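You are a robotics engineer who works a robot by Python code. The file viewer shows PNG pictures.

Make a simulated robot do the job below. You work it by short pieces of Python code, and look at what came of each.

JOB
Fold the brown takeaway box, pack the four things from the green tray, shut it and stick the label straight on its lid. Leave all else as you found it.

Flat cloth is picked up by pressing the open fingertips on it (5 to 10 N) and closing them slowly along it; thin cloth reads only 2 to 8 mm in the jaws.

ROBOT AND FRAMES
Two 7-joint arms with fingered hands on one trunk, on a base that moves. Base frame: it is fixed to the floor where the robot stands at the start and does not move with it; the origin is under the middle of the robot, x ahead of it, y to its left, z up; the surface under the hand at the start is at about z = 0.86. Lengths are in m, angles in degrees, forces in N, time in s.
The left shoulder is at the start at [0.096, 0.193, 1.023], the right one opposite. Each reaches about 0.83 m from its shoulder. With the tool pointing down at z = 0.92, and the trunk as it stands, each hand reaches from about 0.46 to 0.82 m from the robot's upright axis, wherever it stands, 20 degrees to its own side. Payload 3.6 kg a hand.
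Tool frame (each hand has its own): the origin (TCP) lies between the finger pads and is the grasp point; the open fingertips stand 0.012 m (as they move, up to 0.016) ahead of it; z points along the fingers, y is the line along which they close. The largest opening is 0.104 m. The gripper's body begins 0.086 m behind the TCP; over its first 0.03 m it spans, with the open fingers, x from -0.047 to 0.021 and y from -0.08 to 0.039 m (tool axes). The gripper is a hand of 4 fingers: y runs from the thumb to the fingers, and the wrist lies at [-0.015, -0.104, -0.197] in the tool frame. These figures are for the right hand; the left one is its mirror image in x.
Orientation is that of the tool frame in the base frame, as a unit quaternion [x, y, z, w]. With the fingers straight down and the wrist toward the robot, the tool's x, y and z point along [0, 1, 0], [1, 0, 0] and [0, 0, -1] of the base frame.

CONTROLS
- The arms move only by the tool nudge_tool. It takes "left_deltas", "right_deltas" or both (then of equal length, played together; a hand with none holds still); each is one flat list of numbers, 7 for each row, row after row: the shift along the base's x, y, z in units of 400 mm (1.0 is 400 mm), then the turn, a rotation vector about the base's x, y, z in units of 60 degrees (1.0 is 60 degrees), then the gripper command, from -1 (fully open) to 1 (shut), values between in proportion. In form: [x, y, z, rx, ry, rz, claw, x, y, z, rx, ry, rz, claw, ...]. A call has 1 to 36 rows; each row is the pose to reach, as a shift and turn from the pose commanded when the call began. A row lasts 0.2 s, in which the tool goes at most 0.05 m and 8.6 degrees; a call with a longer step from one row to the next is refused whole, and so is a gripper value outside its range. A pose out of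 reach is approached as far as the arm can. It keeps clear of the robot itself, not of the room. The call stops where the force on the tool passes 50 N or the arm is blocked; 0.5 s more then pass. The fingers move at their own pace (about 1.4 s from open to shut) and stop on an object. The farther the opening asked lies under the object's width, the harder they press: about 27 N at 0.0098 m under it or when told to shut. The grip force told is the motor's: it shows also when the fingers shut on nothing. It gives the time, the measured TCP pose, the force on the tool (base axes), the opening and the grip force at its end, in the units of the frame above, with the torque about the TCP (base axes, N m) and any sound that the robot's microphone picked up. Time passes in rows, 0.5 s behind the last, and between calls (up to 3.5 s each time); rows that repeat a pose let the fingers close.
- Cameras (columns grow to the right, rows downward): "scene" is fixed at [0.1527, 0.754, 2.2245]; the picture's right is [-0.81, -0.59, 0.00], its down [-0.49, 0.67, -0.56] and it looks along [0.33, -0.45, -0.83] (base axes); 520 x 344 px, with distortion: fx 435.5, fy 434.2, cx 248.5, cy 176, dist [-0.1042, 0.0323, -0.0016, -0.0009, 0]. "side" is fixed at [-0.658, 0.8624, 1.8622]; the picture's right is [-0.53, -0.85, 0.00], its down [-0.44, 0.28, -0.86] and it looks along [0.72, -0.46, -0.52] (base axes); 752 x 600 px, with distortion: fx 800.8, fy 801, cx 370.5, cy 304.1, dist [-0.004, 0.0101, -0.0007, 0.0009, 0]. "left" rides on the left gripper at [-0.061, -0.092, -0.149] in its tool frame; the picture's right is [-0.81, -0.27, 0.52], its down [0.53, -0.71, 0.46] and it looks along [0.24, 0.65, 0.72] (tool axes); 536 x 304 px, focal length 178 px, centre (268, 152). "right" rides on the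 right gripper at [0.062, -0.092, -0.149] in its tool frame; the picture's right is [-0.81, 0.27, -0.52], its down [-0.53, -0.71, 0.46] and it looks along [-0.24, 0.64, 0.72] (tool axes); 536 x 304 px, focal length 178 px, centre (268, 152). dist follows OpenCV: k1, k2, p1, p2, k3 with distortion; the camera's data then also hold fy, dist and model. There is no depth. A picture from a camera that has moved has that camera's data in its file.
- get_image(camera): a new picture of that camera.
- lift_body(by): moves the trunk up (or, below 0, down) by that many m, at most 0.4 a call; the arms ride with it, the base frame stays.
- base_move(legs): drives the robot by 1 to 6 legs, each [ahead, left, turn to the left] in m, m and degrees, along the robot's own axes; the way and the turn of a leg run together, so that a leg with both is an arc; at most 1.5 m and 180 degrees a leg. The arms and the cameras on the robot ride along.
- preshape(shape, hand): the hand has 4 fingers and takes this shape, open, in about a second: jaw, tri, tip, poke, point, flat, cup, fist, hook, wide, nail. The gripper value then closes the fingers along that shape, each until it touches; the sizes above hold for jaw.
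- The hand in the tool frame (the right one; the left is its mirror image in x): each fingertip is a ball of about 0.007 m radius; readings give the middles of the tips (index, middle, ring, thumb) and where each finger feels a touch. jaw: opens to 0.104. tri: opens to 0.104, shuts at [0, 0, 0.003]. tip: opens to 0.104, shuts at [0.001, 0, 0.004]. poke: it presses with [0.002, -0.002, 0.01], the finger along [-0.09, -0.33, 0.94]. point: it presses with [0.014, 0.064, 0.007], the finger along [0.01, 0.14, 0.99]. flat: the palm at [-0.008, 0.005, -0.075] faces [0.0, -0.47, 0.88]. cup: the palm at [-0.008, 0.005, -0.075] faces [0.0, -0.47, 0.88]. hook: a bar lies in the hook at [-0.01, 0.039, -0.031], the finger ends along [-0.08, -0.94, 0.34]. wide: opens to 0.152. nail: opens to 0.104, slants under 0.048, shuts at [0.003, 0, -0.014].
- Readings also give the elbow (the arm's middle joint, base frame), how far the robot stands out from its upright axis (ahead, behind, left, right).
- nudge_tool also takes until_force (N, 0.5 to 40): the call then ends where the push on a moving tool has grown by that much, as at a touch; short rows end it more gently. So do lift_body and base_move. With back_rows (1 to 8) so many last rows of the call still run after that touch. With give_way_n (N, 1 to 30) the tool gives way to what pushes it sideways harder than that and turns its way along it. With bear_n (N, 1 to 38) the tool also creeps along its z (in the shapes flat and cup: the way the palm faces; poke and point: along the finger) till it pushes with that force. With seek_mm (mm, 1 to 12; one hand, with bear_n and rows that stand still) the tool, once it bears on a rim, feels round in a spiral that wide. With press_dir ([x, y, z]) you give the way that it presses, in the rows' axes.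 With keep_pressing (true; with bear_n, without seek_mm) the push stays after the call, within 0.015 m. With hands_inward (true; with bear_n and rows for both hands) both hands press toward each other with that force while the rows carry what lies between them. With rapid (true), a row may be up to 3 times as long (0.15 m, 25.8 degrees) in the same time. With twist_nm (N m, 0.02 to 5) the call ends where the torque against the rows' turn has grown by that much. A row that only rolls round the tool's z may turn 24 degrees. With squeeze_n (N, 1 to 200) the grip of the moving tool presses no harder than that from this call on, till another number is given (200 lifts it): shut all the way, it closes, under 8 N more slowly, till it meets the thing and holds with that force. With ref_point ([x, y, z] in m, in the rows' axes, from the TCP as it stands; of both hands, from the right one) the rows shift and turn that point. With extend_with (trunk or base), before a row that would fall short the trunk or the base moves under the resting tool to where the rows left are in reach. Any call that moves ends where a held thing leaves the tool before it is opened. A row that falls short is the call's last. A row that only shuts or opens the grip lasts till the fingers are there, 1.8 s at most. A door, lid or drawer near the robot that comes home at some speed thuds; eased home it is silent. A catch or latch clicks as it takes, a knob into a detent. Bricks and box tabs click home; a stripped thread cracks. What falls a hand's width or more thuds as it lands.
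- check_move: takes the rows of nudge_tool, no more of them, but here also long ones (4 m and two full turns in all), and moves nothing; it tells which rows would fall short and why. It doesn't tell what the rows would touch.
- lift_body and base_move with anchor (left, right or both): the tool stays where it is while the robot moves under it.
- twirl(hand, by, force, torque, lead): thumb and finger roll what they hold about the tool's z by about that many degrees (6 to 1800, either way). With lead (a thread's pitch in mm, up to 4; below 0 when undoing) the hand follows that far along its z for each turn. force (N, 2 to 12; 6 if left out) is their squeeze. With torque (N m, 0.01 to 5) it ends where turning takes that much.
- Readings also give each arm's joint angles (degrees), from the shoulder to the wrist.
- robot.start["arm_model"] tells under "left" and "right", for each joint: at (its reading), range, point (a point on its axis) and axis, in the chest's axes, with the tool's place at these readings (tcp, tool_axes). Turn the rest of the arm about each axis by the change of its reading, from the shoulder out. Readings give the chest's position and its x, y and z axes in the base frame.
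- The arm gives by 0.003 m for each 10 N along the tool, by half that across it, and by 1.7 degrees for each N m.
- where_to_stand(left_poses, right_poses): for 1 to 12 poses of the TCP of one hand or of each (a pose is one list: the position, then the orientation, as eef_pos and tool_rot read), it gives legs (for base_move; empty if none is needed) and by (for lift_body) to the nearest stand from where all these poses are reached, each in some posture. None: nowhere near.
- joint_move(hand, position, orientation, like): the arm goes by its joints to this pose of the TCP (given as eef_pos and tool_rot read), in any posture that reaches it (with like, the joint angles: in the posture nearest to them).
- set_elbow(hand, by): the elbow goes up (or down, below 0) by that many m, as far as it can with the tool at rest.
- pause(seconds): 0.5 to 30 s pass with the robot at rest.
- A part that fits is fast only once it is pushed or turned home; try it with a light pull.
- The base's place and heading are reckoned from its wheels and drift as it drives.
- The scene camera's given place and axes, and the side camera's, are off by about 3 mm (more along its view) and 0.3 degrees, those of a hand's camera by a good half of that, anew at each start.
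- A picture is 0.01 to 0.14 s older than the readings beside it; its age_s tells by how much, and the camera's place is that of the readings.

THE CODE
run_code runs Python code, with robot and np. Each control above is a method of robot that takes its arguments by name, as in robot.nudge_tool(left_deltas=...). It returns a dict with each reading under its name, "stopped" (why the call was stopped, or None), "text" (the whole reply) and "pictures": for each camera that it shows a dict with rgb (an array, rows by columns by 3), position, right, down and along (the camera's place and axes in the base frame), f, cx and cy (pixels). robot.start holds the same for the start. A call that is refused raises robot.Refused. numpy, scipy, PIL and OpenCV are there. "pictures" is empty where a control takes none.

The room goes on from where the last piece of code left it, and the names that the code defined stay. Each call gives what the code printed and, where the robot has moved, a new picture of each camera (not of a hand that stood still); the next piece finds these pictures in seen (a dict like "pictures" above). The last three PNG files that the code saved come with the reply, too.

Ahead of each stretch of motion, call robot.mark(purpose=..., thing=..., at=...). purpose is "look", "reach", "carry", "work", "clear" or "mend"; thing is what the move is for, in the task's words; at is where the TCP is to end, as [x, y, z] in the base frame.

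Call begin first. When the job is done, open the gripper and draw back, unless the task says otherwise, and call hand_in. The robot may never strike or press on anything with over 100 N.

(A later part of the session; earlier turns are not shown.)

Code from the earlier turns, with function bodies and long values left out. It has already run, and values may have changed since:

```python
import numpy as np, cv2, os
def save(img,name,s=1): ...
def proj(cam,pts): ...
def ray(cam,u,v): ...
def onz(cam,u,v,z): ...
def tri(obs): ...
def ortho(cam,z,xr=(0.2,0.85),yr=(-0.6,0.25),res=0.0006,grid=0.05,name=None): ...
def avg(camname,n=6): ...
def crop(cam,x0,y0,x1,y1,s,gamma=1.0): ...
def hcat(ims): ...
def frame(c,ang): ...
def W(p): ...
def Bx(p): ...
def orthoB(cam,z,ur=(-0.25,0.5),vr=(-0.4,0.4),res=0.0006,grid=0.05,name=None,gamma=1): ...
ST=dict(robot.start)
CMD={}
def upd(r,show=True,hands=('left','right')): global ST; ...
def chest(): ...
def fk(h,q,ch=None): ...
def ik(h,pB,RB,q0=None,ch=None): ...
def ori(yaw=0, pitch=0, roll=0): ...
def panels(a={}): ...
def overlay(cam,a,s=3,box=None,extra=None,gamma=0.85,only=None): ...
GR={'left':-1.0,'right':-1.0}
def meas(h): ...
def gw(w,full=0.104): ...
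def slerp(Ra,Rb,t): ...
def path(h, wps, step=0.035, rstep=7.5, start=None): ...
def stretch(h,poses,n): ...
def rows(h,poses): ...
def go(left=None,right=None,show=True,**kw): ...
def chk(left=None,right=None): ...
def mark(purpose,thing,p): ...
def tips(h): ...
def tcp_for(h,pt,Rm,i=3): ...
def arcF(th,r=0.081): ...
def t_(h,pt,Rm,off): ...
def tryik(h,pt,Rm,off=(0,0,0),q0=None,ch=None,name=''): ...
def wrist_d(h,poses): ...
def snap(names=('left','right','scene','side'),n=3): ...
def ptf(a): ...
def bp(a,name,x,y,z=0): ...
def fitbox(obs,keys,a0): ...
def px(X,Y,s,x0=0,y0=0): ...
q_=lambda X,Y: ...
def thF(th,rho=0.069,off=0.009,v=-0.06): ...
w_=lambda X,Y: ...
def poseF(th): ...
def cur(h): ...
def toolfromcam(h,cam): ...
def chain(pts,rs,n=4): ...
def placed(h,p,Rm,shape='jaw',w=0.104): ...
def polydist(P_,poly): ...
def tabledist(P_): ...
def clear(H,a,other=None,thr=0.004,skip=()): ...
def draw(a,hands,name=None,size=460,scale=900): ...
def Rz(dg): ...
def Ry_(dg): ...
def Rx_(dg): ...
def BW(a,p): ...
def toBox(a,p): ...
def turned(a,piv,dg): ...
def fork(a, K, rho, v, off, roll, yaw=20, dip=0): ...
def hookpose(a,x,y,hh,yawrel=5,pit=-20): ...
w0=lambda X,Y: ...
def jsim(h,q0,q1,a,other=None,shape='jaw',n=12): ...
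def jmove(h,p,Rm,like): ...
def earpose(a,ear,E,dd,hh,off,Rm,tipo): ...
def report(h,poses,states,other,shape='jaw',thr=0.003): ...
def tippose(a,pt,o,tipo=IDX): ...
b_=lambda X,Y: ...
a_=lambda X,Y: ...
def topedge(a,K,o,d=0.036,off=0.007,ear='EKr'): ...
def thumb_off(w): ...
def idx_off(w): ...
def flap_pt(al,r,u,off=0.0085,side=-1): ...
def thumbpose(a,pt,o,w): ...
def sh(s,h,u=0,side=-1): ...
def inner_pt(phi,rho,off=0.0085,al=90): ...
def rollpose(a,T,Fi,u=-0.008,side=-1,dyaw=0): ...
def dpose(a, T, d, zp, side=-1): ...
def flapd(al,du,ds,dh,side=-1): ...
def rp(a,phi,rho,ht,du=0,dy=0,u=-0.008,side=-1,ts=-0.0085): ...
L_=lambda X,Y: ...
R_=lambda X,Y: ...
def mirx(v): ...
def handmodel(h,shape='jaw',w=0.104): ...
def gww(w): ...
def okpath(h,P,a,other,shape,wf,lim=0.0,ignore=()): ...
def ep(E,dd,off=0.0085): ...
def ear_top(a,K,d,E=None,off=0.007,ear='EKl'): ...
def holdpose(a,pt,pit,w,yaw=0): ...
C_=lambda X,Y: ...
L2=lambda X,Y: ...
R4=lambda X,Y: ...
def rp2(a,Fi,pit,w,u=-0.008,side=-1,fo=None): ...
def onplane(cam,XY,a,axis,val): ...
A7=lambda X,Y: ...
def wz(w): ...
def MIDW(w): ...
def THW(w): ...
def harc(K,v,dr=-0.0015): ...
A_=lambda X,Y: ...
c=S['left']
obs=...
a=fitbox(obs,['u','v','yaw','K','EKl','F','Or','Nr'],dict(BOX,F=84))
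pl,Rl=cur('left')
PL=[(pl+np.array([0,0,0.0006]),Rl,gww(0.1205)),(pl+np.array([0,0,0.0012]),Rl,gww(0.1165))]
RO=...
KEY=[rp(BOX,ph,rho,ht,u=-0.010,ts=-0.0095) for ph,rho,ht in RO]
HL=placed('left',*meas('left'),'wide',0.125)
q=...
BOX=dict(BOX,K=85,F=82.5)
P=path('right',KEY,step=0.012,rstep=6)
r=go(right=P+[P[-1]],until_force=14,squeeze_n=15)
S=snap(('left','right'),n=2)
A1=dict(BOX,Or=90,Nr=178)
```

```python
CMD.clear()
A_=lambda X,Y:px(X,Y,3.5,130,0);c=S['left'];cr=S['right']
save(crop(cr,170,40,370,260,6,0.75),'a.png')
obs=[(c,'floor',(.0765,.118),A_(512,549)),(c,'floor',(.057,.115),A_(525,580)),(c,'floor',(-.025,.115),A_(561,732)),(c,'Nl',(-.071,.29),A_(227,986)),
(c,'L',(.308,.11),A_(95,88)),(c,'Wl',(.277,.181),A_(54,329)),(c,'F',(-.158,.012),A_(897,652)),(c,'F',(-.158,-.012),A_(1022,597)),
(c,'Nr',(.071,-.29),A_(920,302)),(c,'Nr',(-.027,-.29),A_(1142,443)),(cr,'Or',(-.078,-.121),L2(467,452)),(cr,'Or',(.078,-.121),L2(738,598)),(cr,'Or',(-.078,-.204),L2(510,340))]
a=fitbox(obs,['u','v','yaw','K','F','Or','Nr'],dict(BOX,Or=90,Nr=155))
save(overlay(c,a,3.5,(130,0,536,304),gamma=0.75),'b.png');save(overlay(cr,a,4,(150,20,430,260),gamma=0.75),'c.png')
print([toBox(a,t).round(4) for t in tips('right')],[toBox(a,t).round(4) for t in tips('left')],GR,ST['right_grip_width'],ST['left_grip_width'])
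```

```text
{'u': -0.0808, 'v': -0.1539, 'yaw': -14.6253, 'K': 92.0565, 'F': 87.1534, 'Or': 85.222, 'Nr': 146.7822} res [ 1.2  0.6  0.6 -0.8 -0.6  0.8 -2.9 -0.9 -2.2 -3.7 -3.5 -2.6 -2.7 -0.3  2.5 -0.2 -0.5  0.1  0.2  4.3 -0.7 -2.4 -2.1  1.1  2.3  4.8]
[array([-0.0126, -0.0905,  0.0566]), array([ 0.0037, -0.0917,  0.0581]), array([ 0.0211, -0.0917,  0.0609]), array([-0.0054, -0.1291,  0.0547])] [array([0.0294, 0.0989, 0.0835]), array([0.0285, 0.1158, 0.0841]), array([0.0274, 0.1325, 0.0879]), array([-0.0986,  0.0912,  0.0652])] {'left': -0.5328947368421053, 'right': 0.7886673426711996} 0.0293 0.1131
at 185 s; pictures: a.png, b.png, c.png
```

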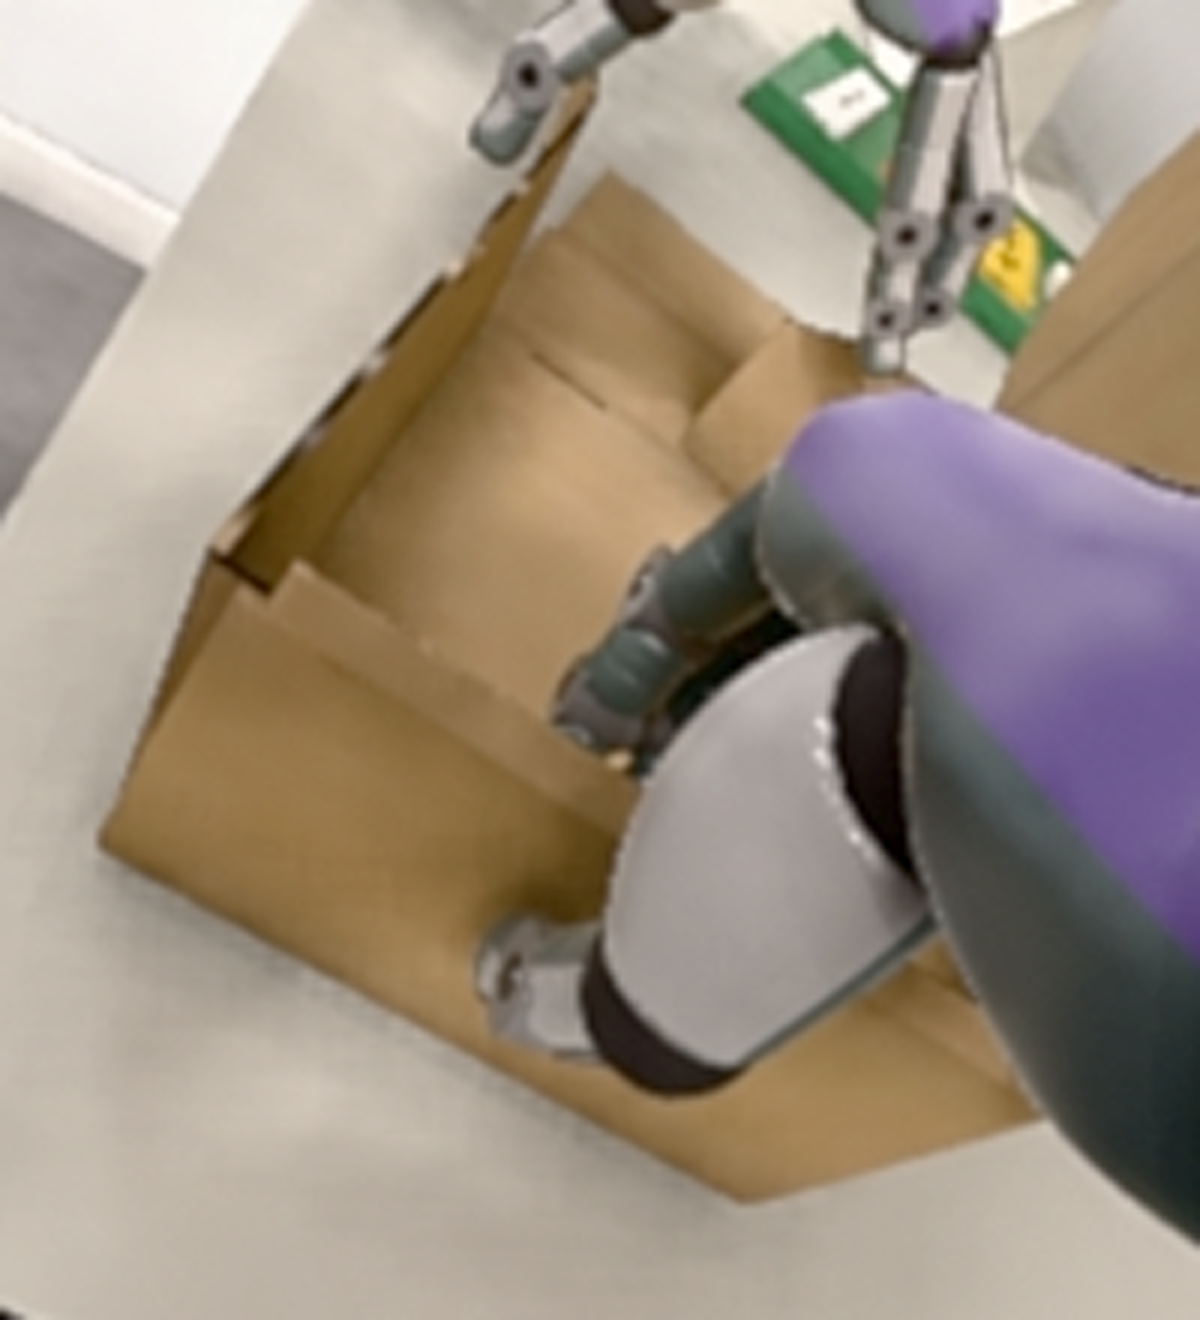

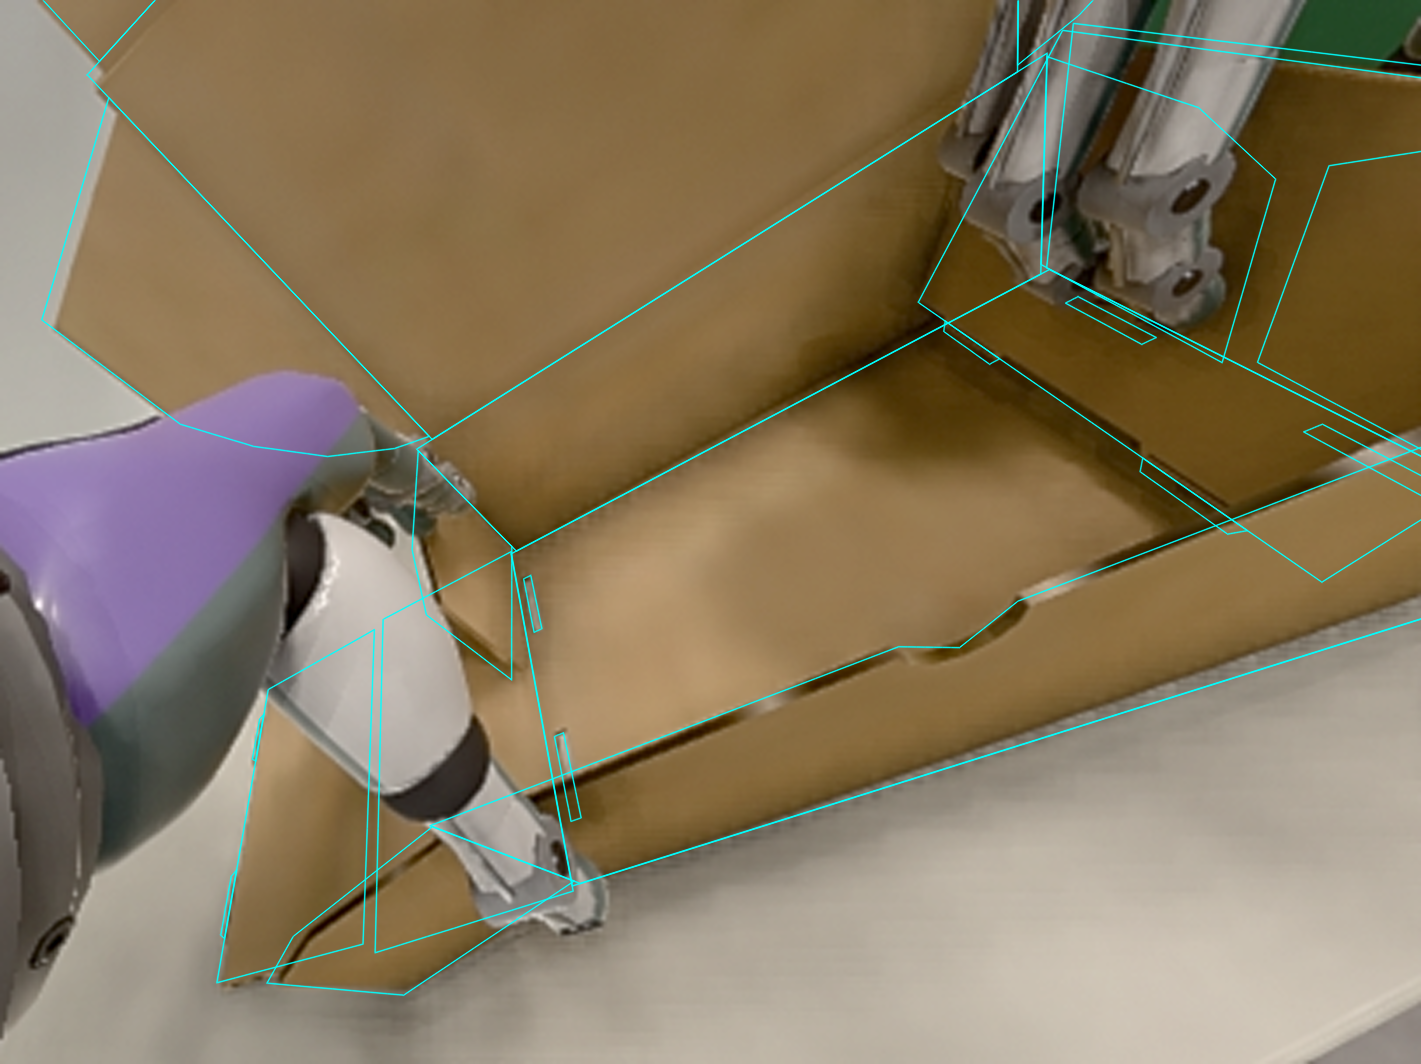

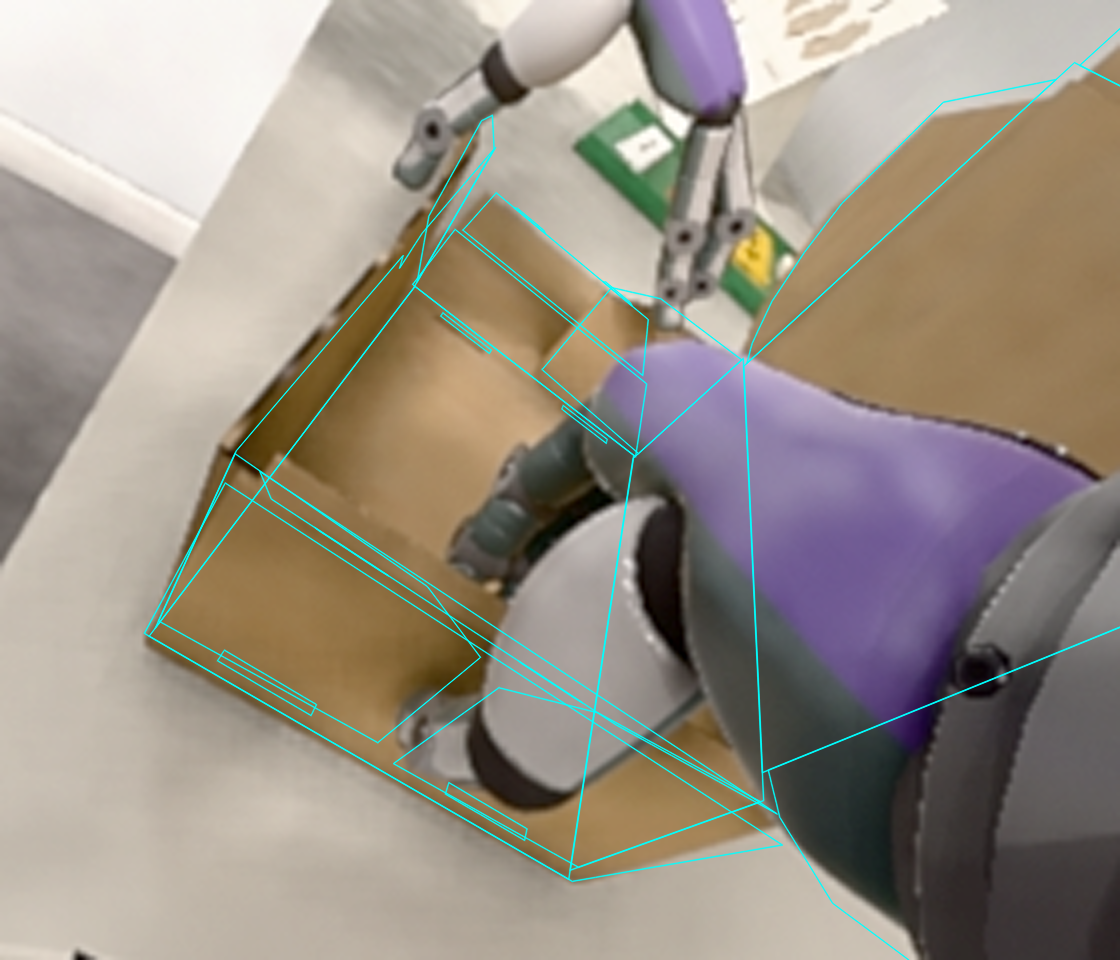

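```python
BOX=dict(BOX,u=-0.0808,v=-0.1545,yaw=-13.6,K=90,F=86,Or=88,Nr=148)
T0=toBox(BOX,tips('right')[3]);print(T0)
GR['right']=gw(0.027)
KEY=[]
for w,dh,pit in ((0.023,-0.002,4),(0.019,-0.004,3),(0.015,-0.006,2),(0.011,-0.008,1),(0.007,-0.010,0),(0.003,-0.012,0),(0.0,-0.013,0)):
    Rm=Rz(BOX['yaw'])@ori(90,pit);KEY.append((BW(BOX,T0+[0,0,dh])-Rm@thumb_off(max(w+0.002,0.009)),Rm,gw(w)))
print([toBox(BOX,k[0]).round(4) for k in KEY],toBox(BOX,cur('right')[0]))
P=[k for k in KEY]
mark('work','right inner wall of the box',P[-1][0]);r=go(right=P+[P[-1]],until_force=22,squeeze_n=25)
print(r.get('right_touch'),[toBox(BOX,t).round(4) for t in tips('right')],r['left_wrist_force'],r.get('left_touch'))
S=snap(('left','right'),n=2)
save(crop(S['left'],330,0,536,190,6,0.7),'b.png');save(crop(S['right'],170,40,370,260,5,0.75),'c.png')
```

```text
[-0.0079 -0.1284  0.0547]
[array([-0.0079, -0.1083,  0.0569]), array([-0.0079, -0.1102,  0.0544]), array([-0.0079, -0.1121,  0.0521]), array([-0.0079, -0.114 ,  0.0498]), array([-0.0079, -0.1159,  0.0476]), array([-0.0079, -0.1159,  0.0456]), array([-0.0079, -0.1159,  0.0446])] [-0.0087 -0.1113  0.059 ]
t 187.0 stopped: None
  right B [-0.1161 -0.2659  0.91  ] y [0.24 0.97 0.01] z [ 0.    0.01 -1.  ] F_B [ 1.3  0.3 11.6] w 0.0143 gf 25.2 q [31.3, 46.8, 3.3, 107.6, 83.6, -93.6, -57.1]
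  > right_touch: [[0.0068, 0.008, 0.0028], [-0.011, 0.0081, 0.0026], [-0.028, 0.0077, -0.0017], [0.0, -0.0014, 0.0001]]
  > right joints allow a turn about the tool's z of: [150.0, -150.0]
[[0.0068, 0.008, 0.0028], [-0.011, 0.0081, 0.0026], [-0.028, 0.0077, -0.0017], [0.0, -0.0014, 0.0001]] [array([-0.0147, -0.1046,  0.0467]), array([ 0.0034, -0.1046,  0.0461]), array([ 0.0197, -0.1039,  0.0507]), array([-0.0077, -0.1224,  0.0496])] [-0.3, 0.1, -0.9] None
at 187 s; pictures: scene, right, side, b.png, c.png
```

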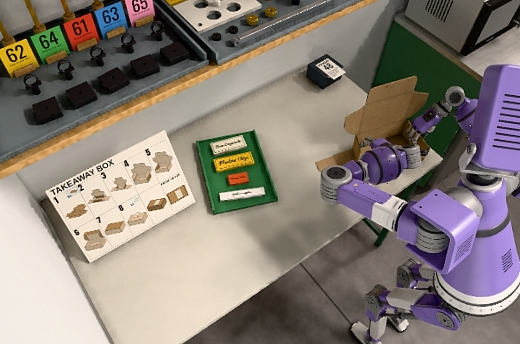

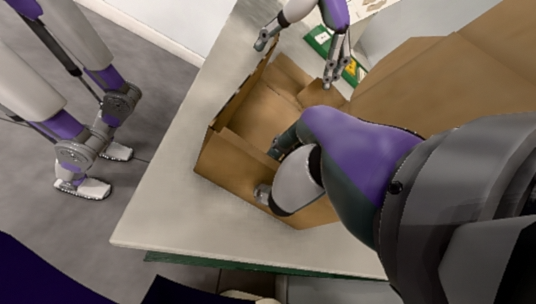

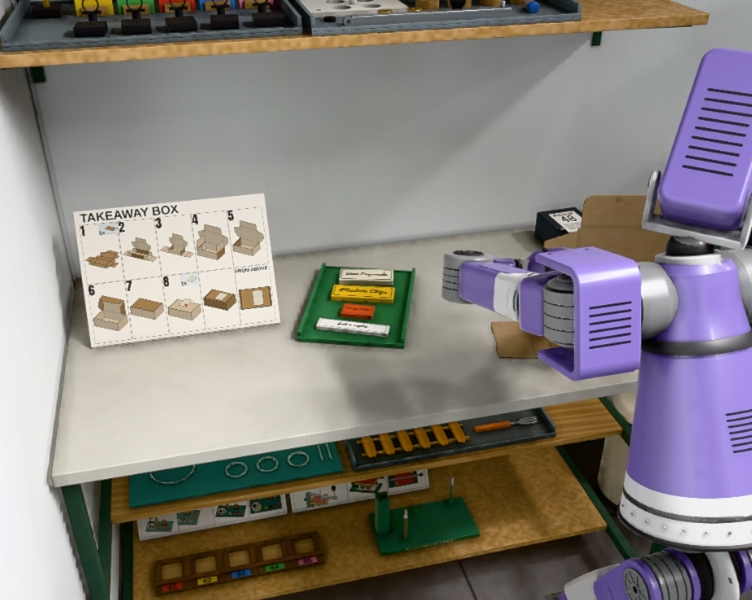

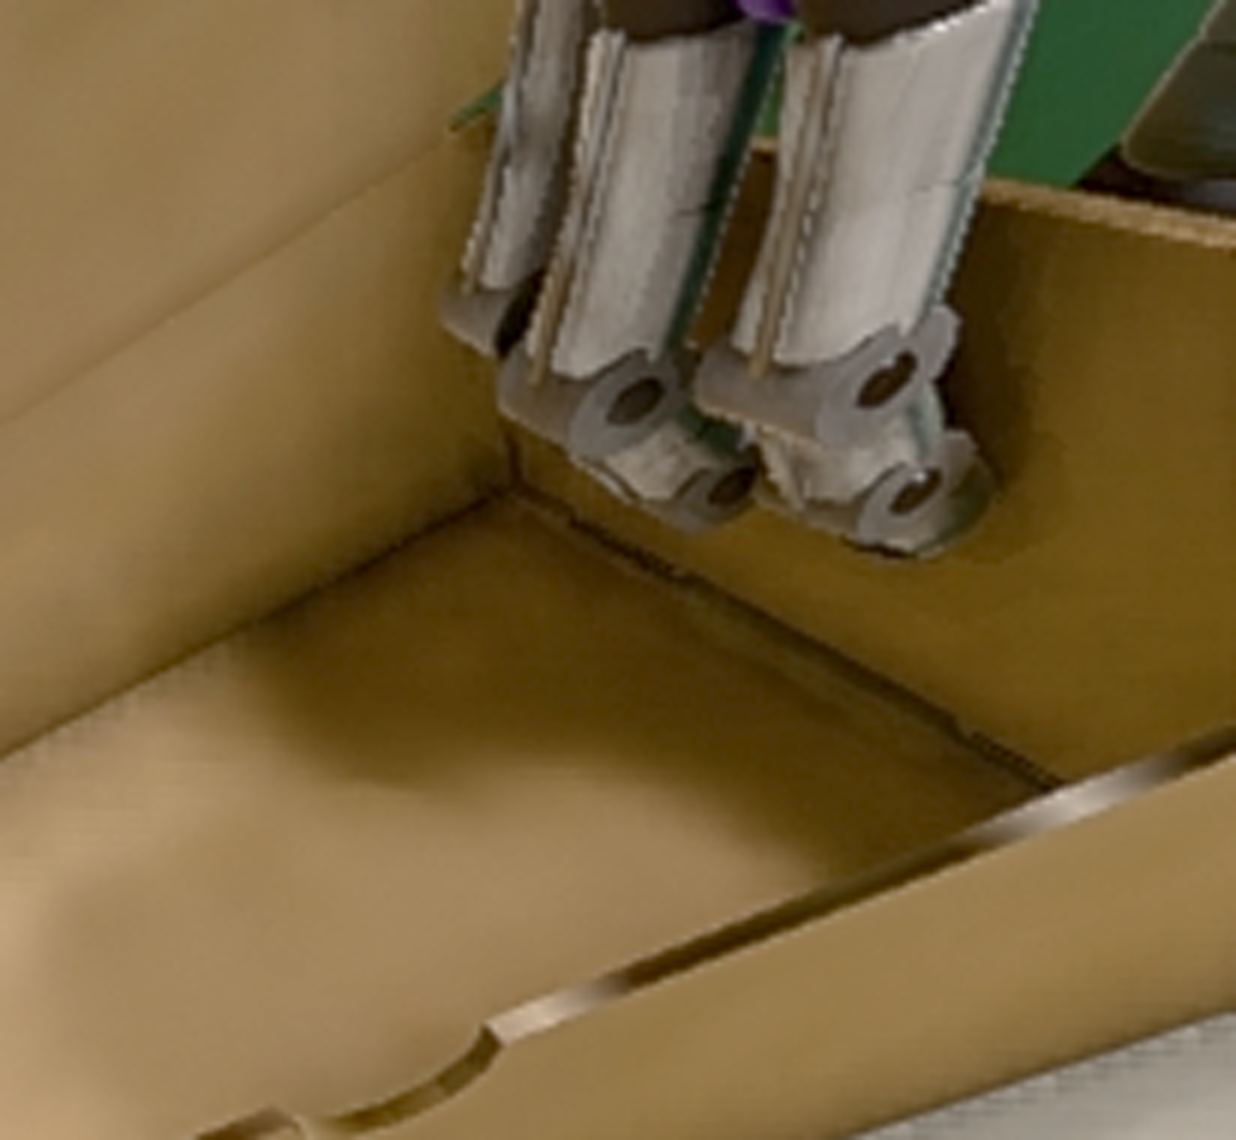

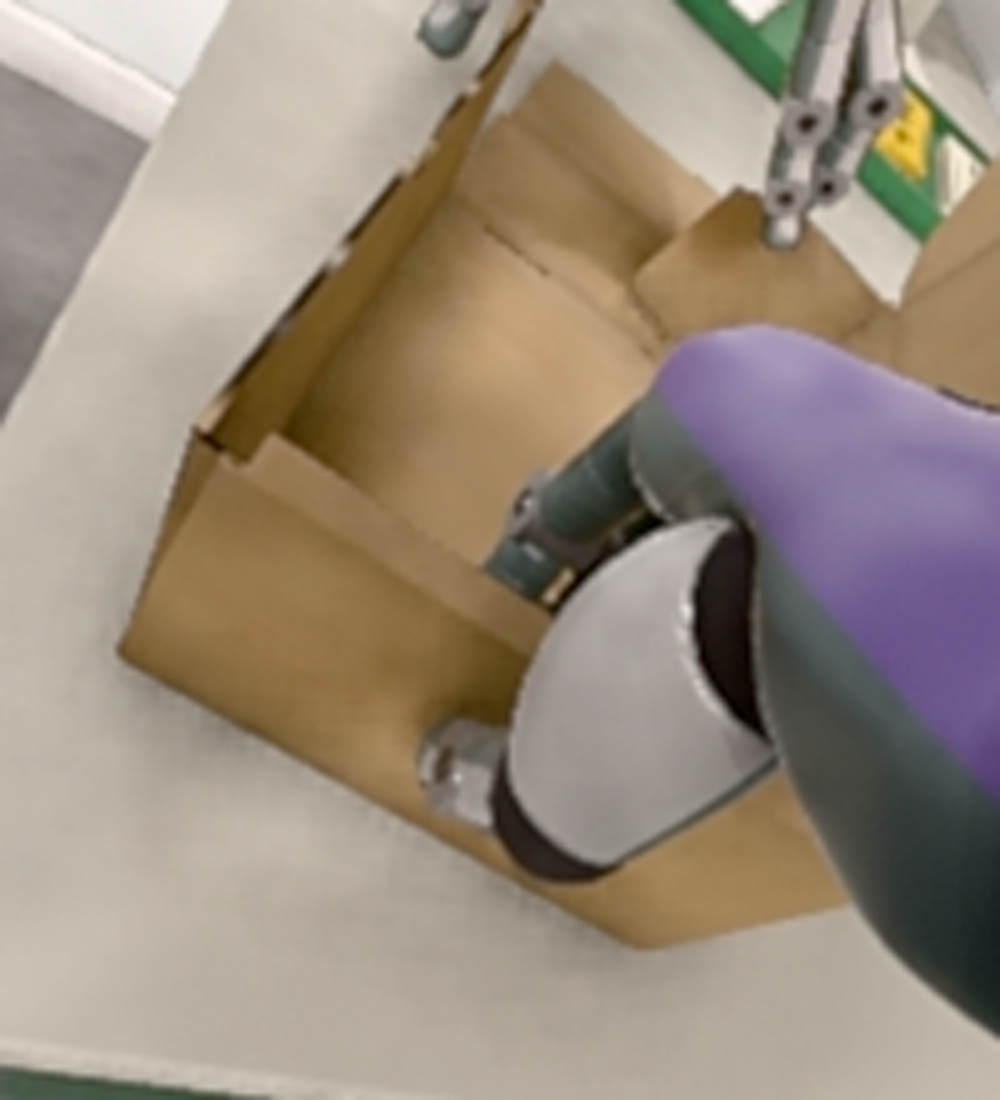

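```python
p,Rm=cur('right');T=p+Rm@thumb_off(0.009)
P=[]
for i in range(1,7):
    R2=Rz(BOX['yaw'])@ori(90,-1.2*i);P.append((T+np.array([0,0,-0.0012*i])-R2@thumb_off(0.009),R2,1.0))
mark('work','right inner wall of the box',P[-1][0]);r=go(right=P+[P[-1]],until_force=20)
print(r.get('right_touch'),[toBox(BOX,t).round(4) for t in tips('right')],r['left_wrist_force'],r.get('left_touch'),r['right_ft_torque'])
S=snap(('left','right'),n=2)
save(crop(S['left'],330,0,536,190,6,0.7),'b.png');save(crop(S['right'],170,40,370,260,5,0.75),'c.png')
```

```text
t 188.6 stopped: None
  right B [-0.1158 -0.2636  0.9082] y [ 0.24  0.96 -0.11] z [-0.02 -0.11 -0.99] F_B [-2.7 -0.3 29.6] w 0.0147 gf 25.3 q [34.6, 47.7, -1.8, 109.8, 78.3, -95.1, -52.8]
  > right_touch: [[0.0052, 0.0069, 0.0036], [-0.0099, 0.0068, 0.0026], [-0.0273, 0.0067, -0.0009], [-0.0007, -0.003, -0.0005]]
  > right joints allow a turn about the tool's z of: [150.0, -160.0]
[[0.0052, 0.0069, 0.0036], [-0.0099, 0.0068, 0.0026], [-0.0273, 0.0067, -0.0009], [-0.0007, -0.003, -0.0005]] [array([-0.0132, -0.1037,  0.045 ]), array([ 0.0015, -0.1037,  0.0437]), array([ 0.0197, -0.1018,  0.0487]), array([-0.0086, -0.1217,  0.0484])] [0.6, 0.5, -0.1] None [0.12, -0.09, 0.06]
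at 189 s; pictures: scene, right, side, b.png, c.png
```

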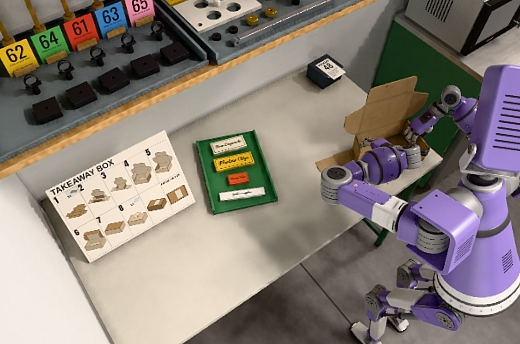

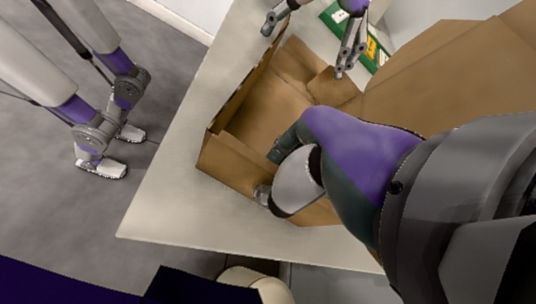

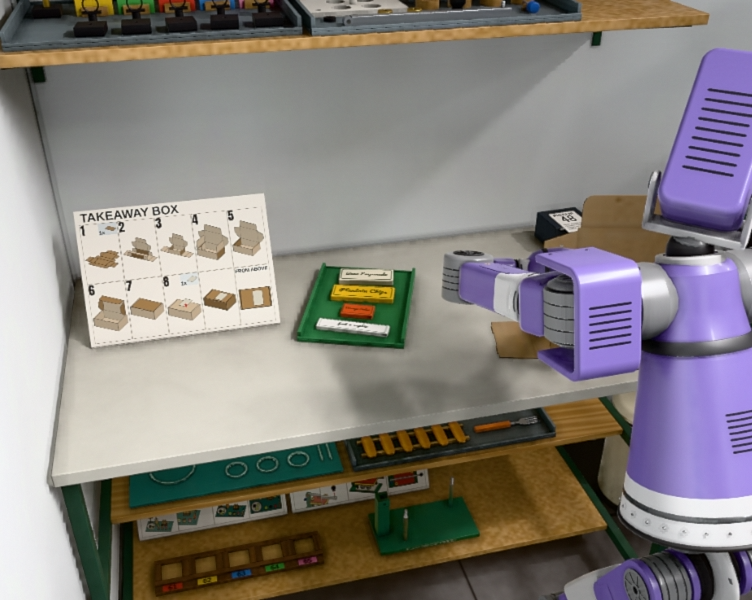

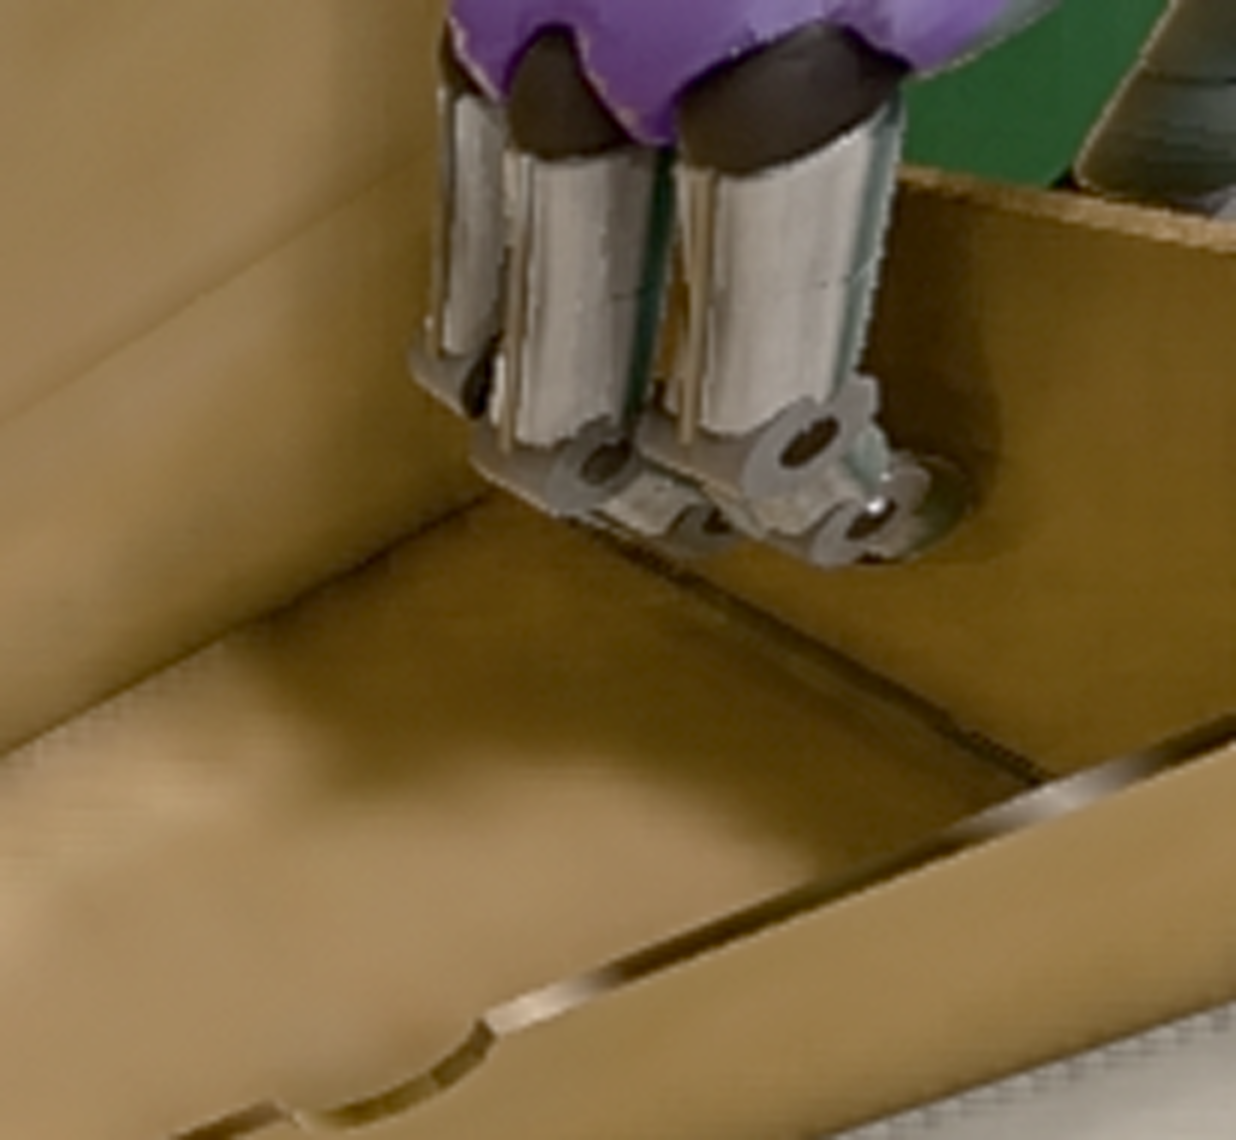

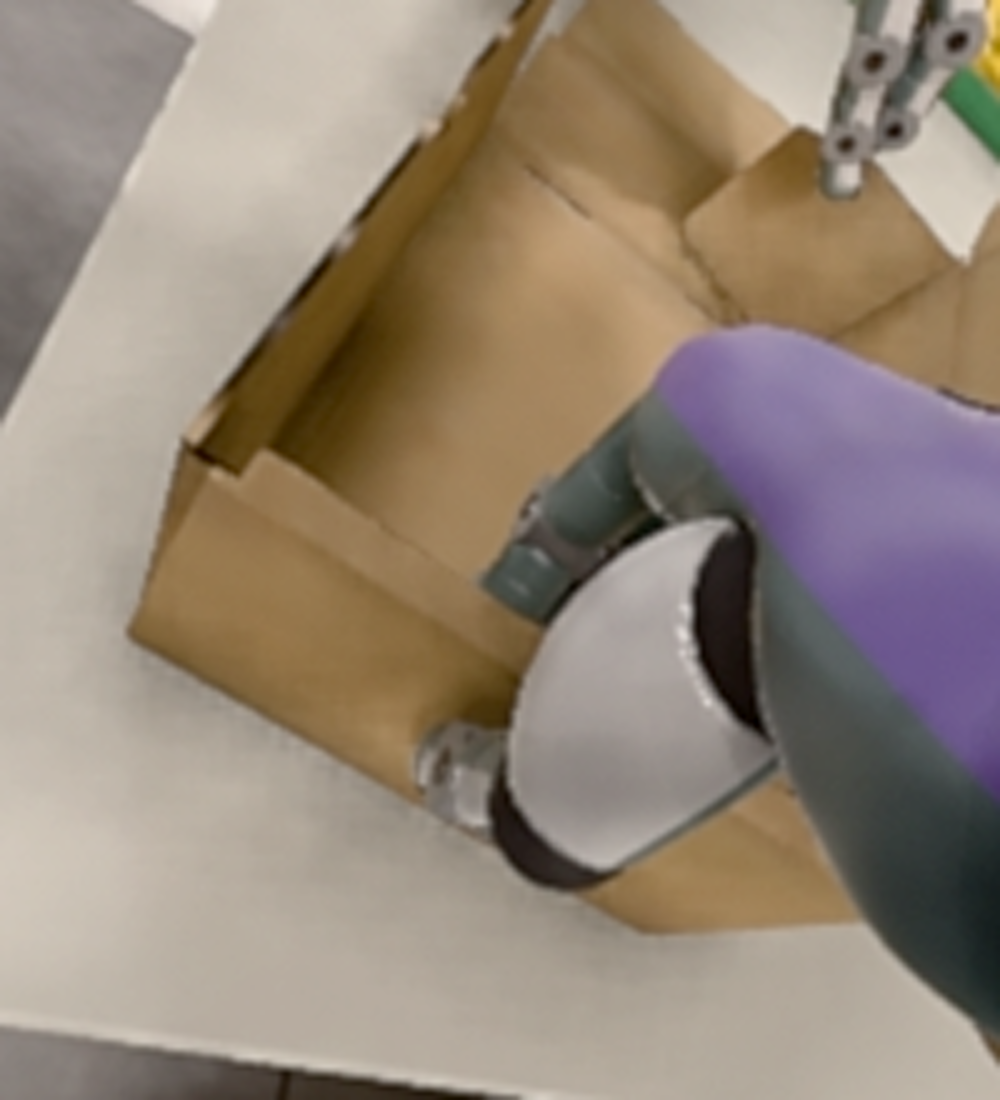

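```python
print([k for k in r.keys()]);print(r['text'])
S=snap(('left','right'),n=6)
save(crop(S['left'],130,0,536,304,3.5,0.75),'a.png')
im=crop(S['left'],400,55,536,150,10,0.6).astype(float);im=(im-im.min())/(im.max()-im.min())*255;save(im,'b.png')
save(crop(S['right'],185,110,285,210,11,0.7),'c.png')
```

```text
['stopped', 'text', 'time_s', 'left_eef_pos', 'left_tool_rot', 'left_wrist_force', 'left_ft_torque', 'left_grip_width', 'left_gripper_force', 'left_shape', 'left_fingertips', 'left_joint angles', 'left_elbow', 'right_eef_pos', 'right_tool_rot', 'right_wrist_force', 'right_ft_torque', 'right_grip_width', 'right_gripper_force', 'right_shape', 'right_fingertips', 'right_touch', 'right_joint angles', 'right_elbow', "right joints allow a turn about the tool's z of", 'trunk travel left (down, up)', 'robot x, y, heading', 'stands out', 'chest position', 'chest axes', 'pictures']
time_s: 188.6
left_eef_pos: [0.3267, -0.316, 0.9328]
left_tool_rot: [0.847, 0.526, 0.038, 0.069]
left_wrist_force: [0.6, 0.5, -0.1]
left_ft_torque: [-0.02, 0.02, -0.01]
left_grip_width: 0.1131
left_gripper_force: 0.1
left_shape: wide
left_fingertips: [[-0.0059, 0.0634, 0.0009], [0.011, 0.0644, 0.0004], [0.0277, 0.0657, -0.0034], [0.0003, -0.066, -0.002]]
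left_joint angles: [96.3, 16.5, -97.1, 121.6, 24.3, -94.3, 96.8]
left_elbow: [0.3528, 0.0104, 1.1273]
right_eef_pos: [0.2372, -0.5126, 0.9082]
right_tool_rot: [0.272, 0.961, -0.055, -0.012]
right_wrist_force: [-2.7, 0.5, 29.6]
right_ft_torque: [0.12, -0.09, 0.06]
right_grip_width: 0.0147
right_gripper_force: 25.3
right_shape: jaw
right_fingertips: [[0.0049, 0.0108, 0.0015], [-0.0098, 0.011, 0.0029], [-0.028, 0.0124, -0.0022], [0.0002, -0.0075, 0.0001]]
right_touch: [[0.0052, 0.0069, 0.0036], [-0.0099, 0.0068, 0.0026], [-0.0273, 0.0067, -0.0009], [-0.0007, -0.003, -0.0005]]
right_joint angles: [34.6, 47.7, -1.8, 109.8, 78.3, -95.1, -52.8]
right_elbow: [-0.0656, -0.5694, 1.0218]
right joints allow a turn about the tool's z of: [150.0, -160.0]
trunk travel left (down, up): [-0.45, 0.086]
robot x, y, heading: [-0.0589, -0.1234, -17.9]
stands out: [0.504, 0.26, 0.316, 0.496]
chest position: [-0.022, -0.1342, 1.2287]
chest axes: [[0.8762, -0.2799, -0.3923], [0.304, 0.9527, -0.0009], [0.374, -0.1184, 0.9198]]
at 189 s; pictures: a.png, b.png, c.png
```

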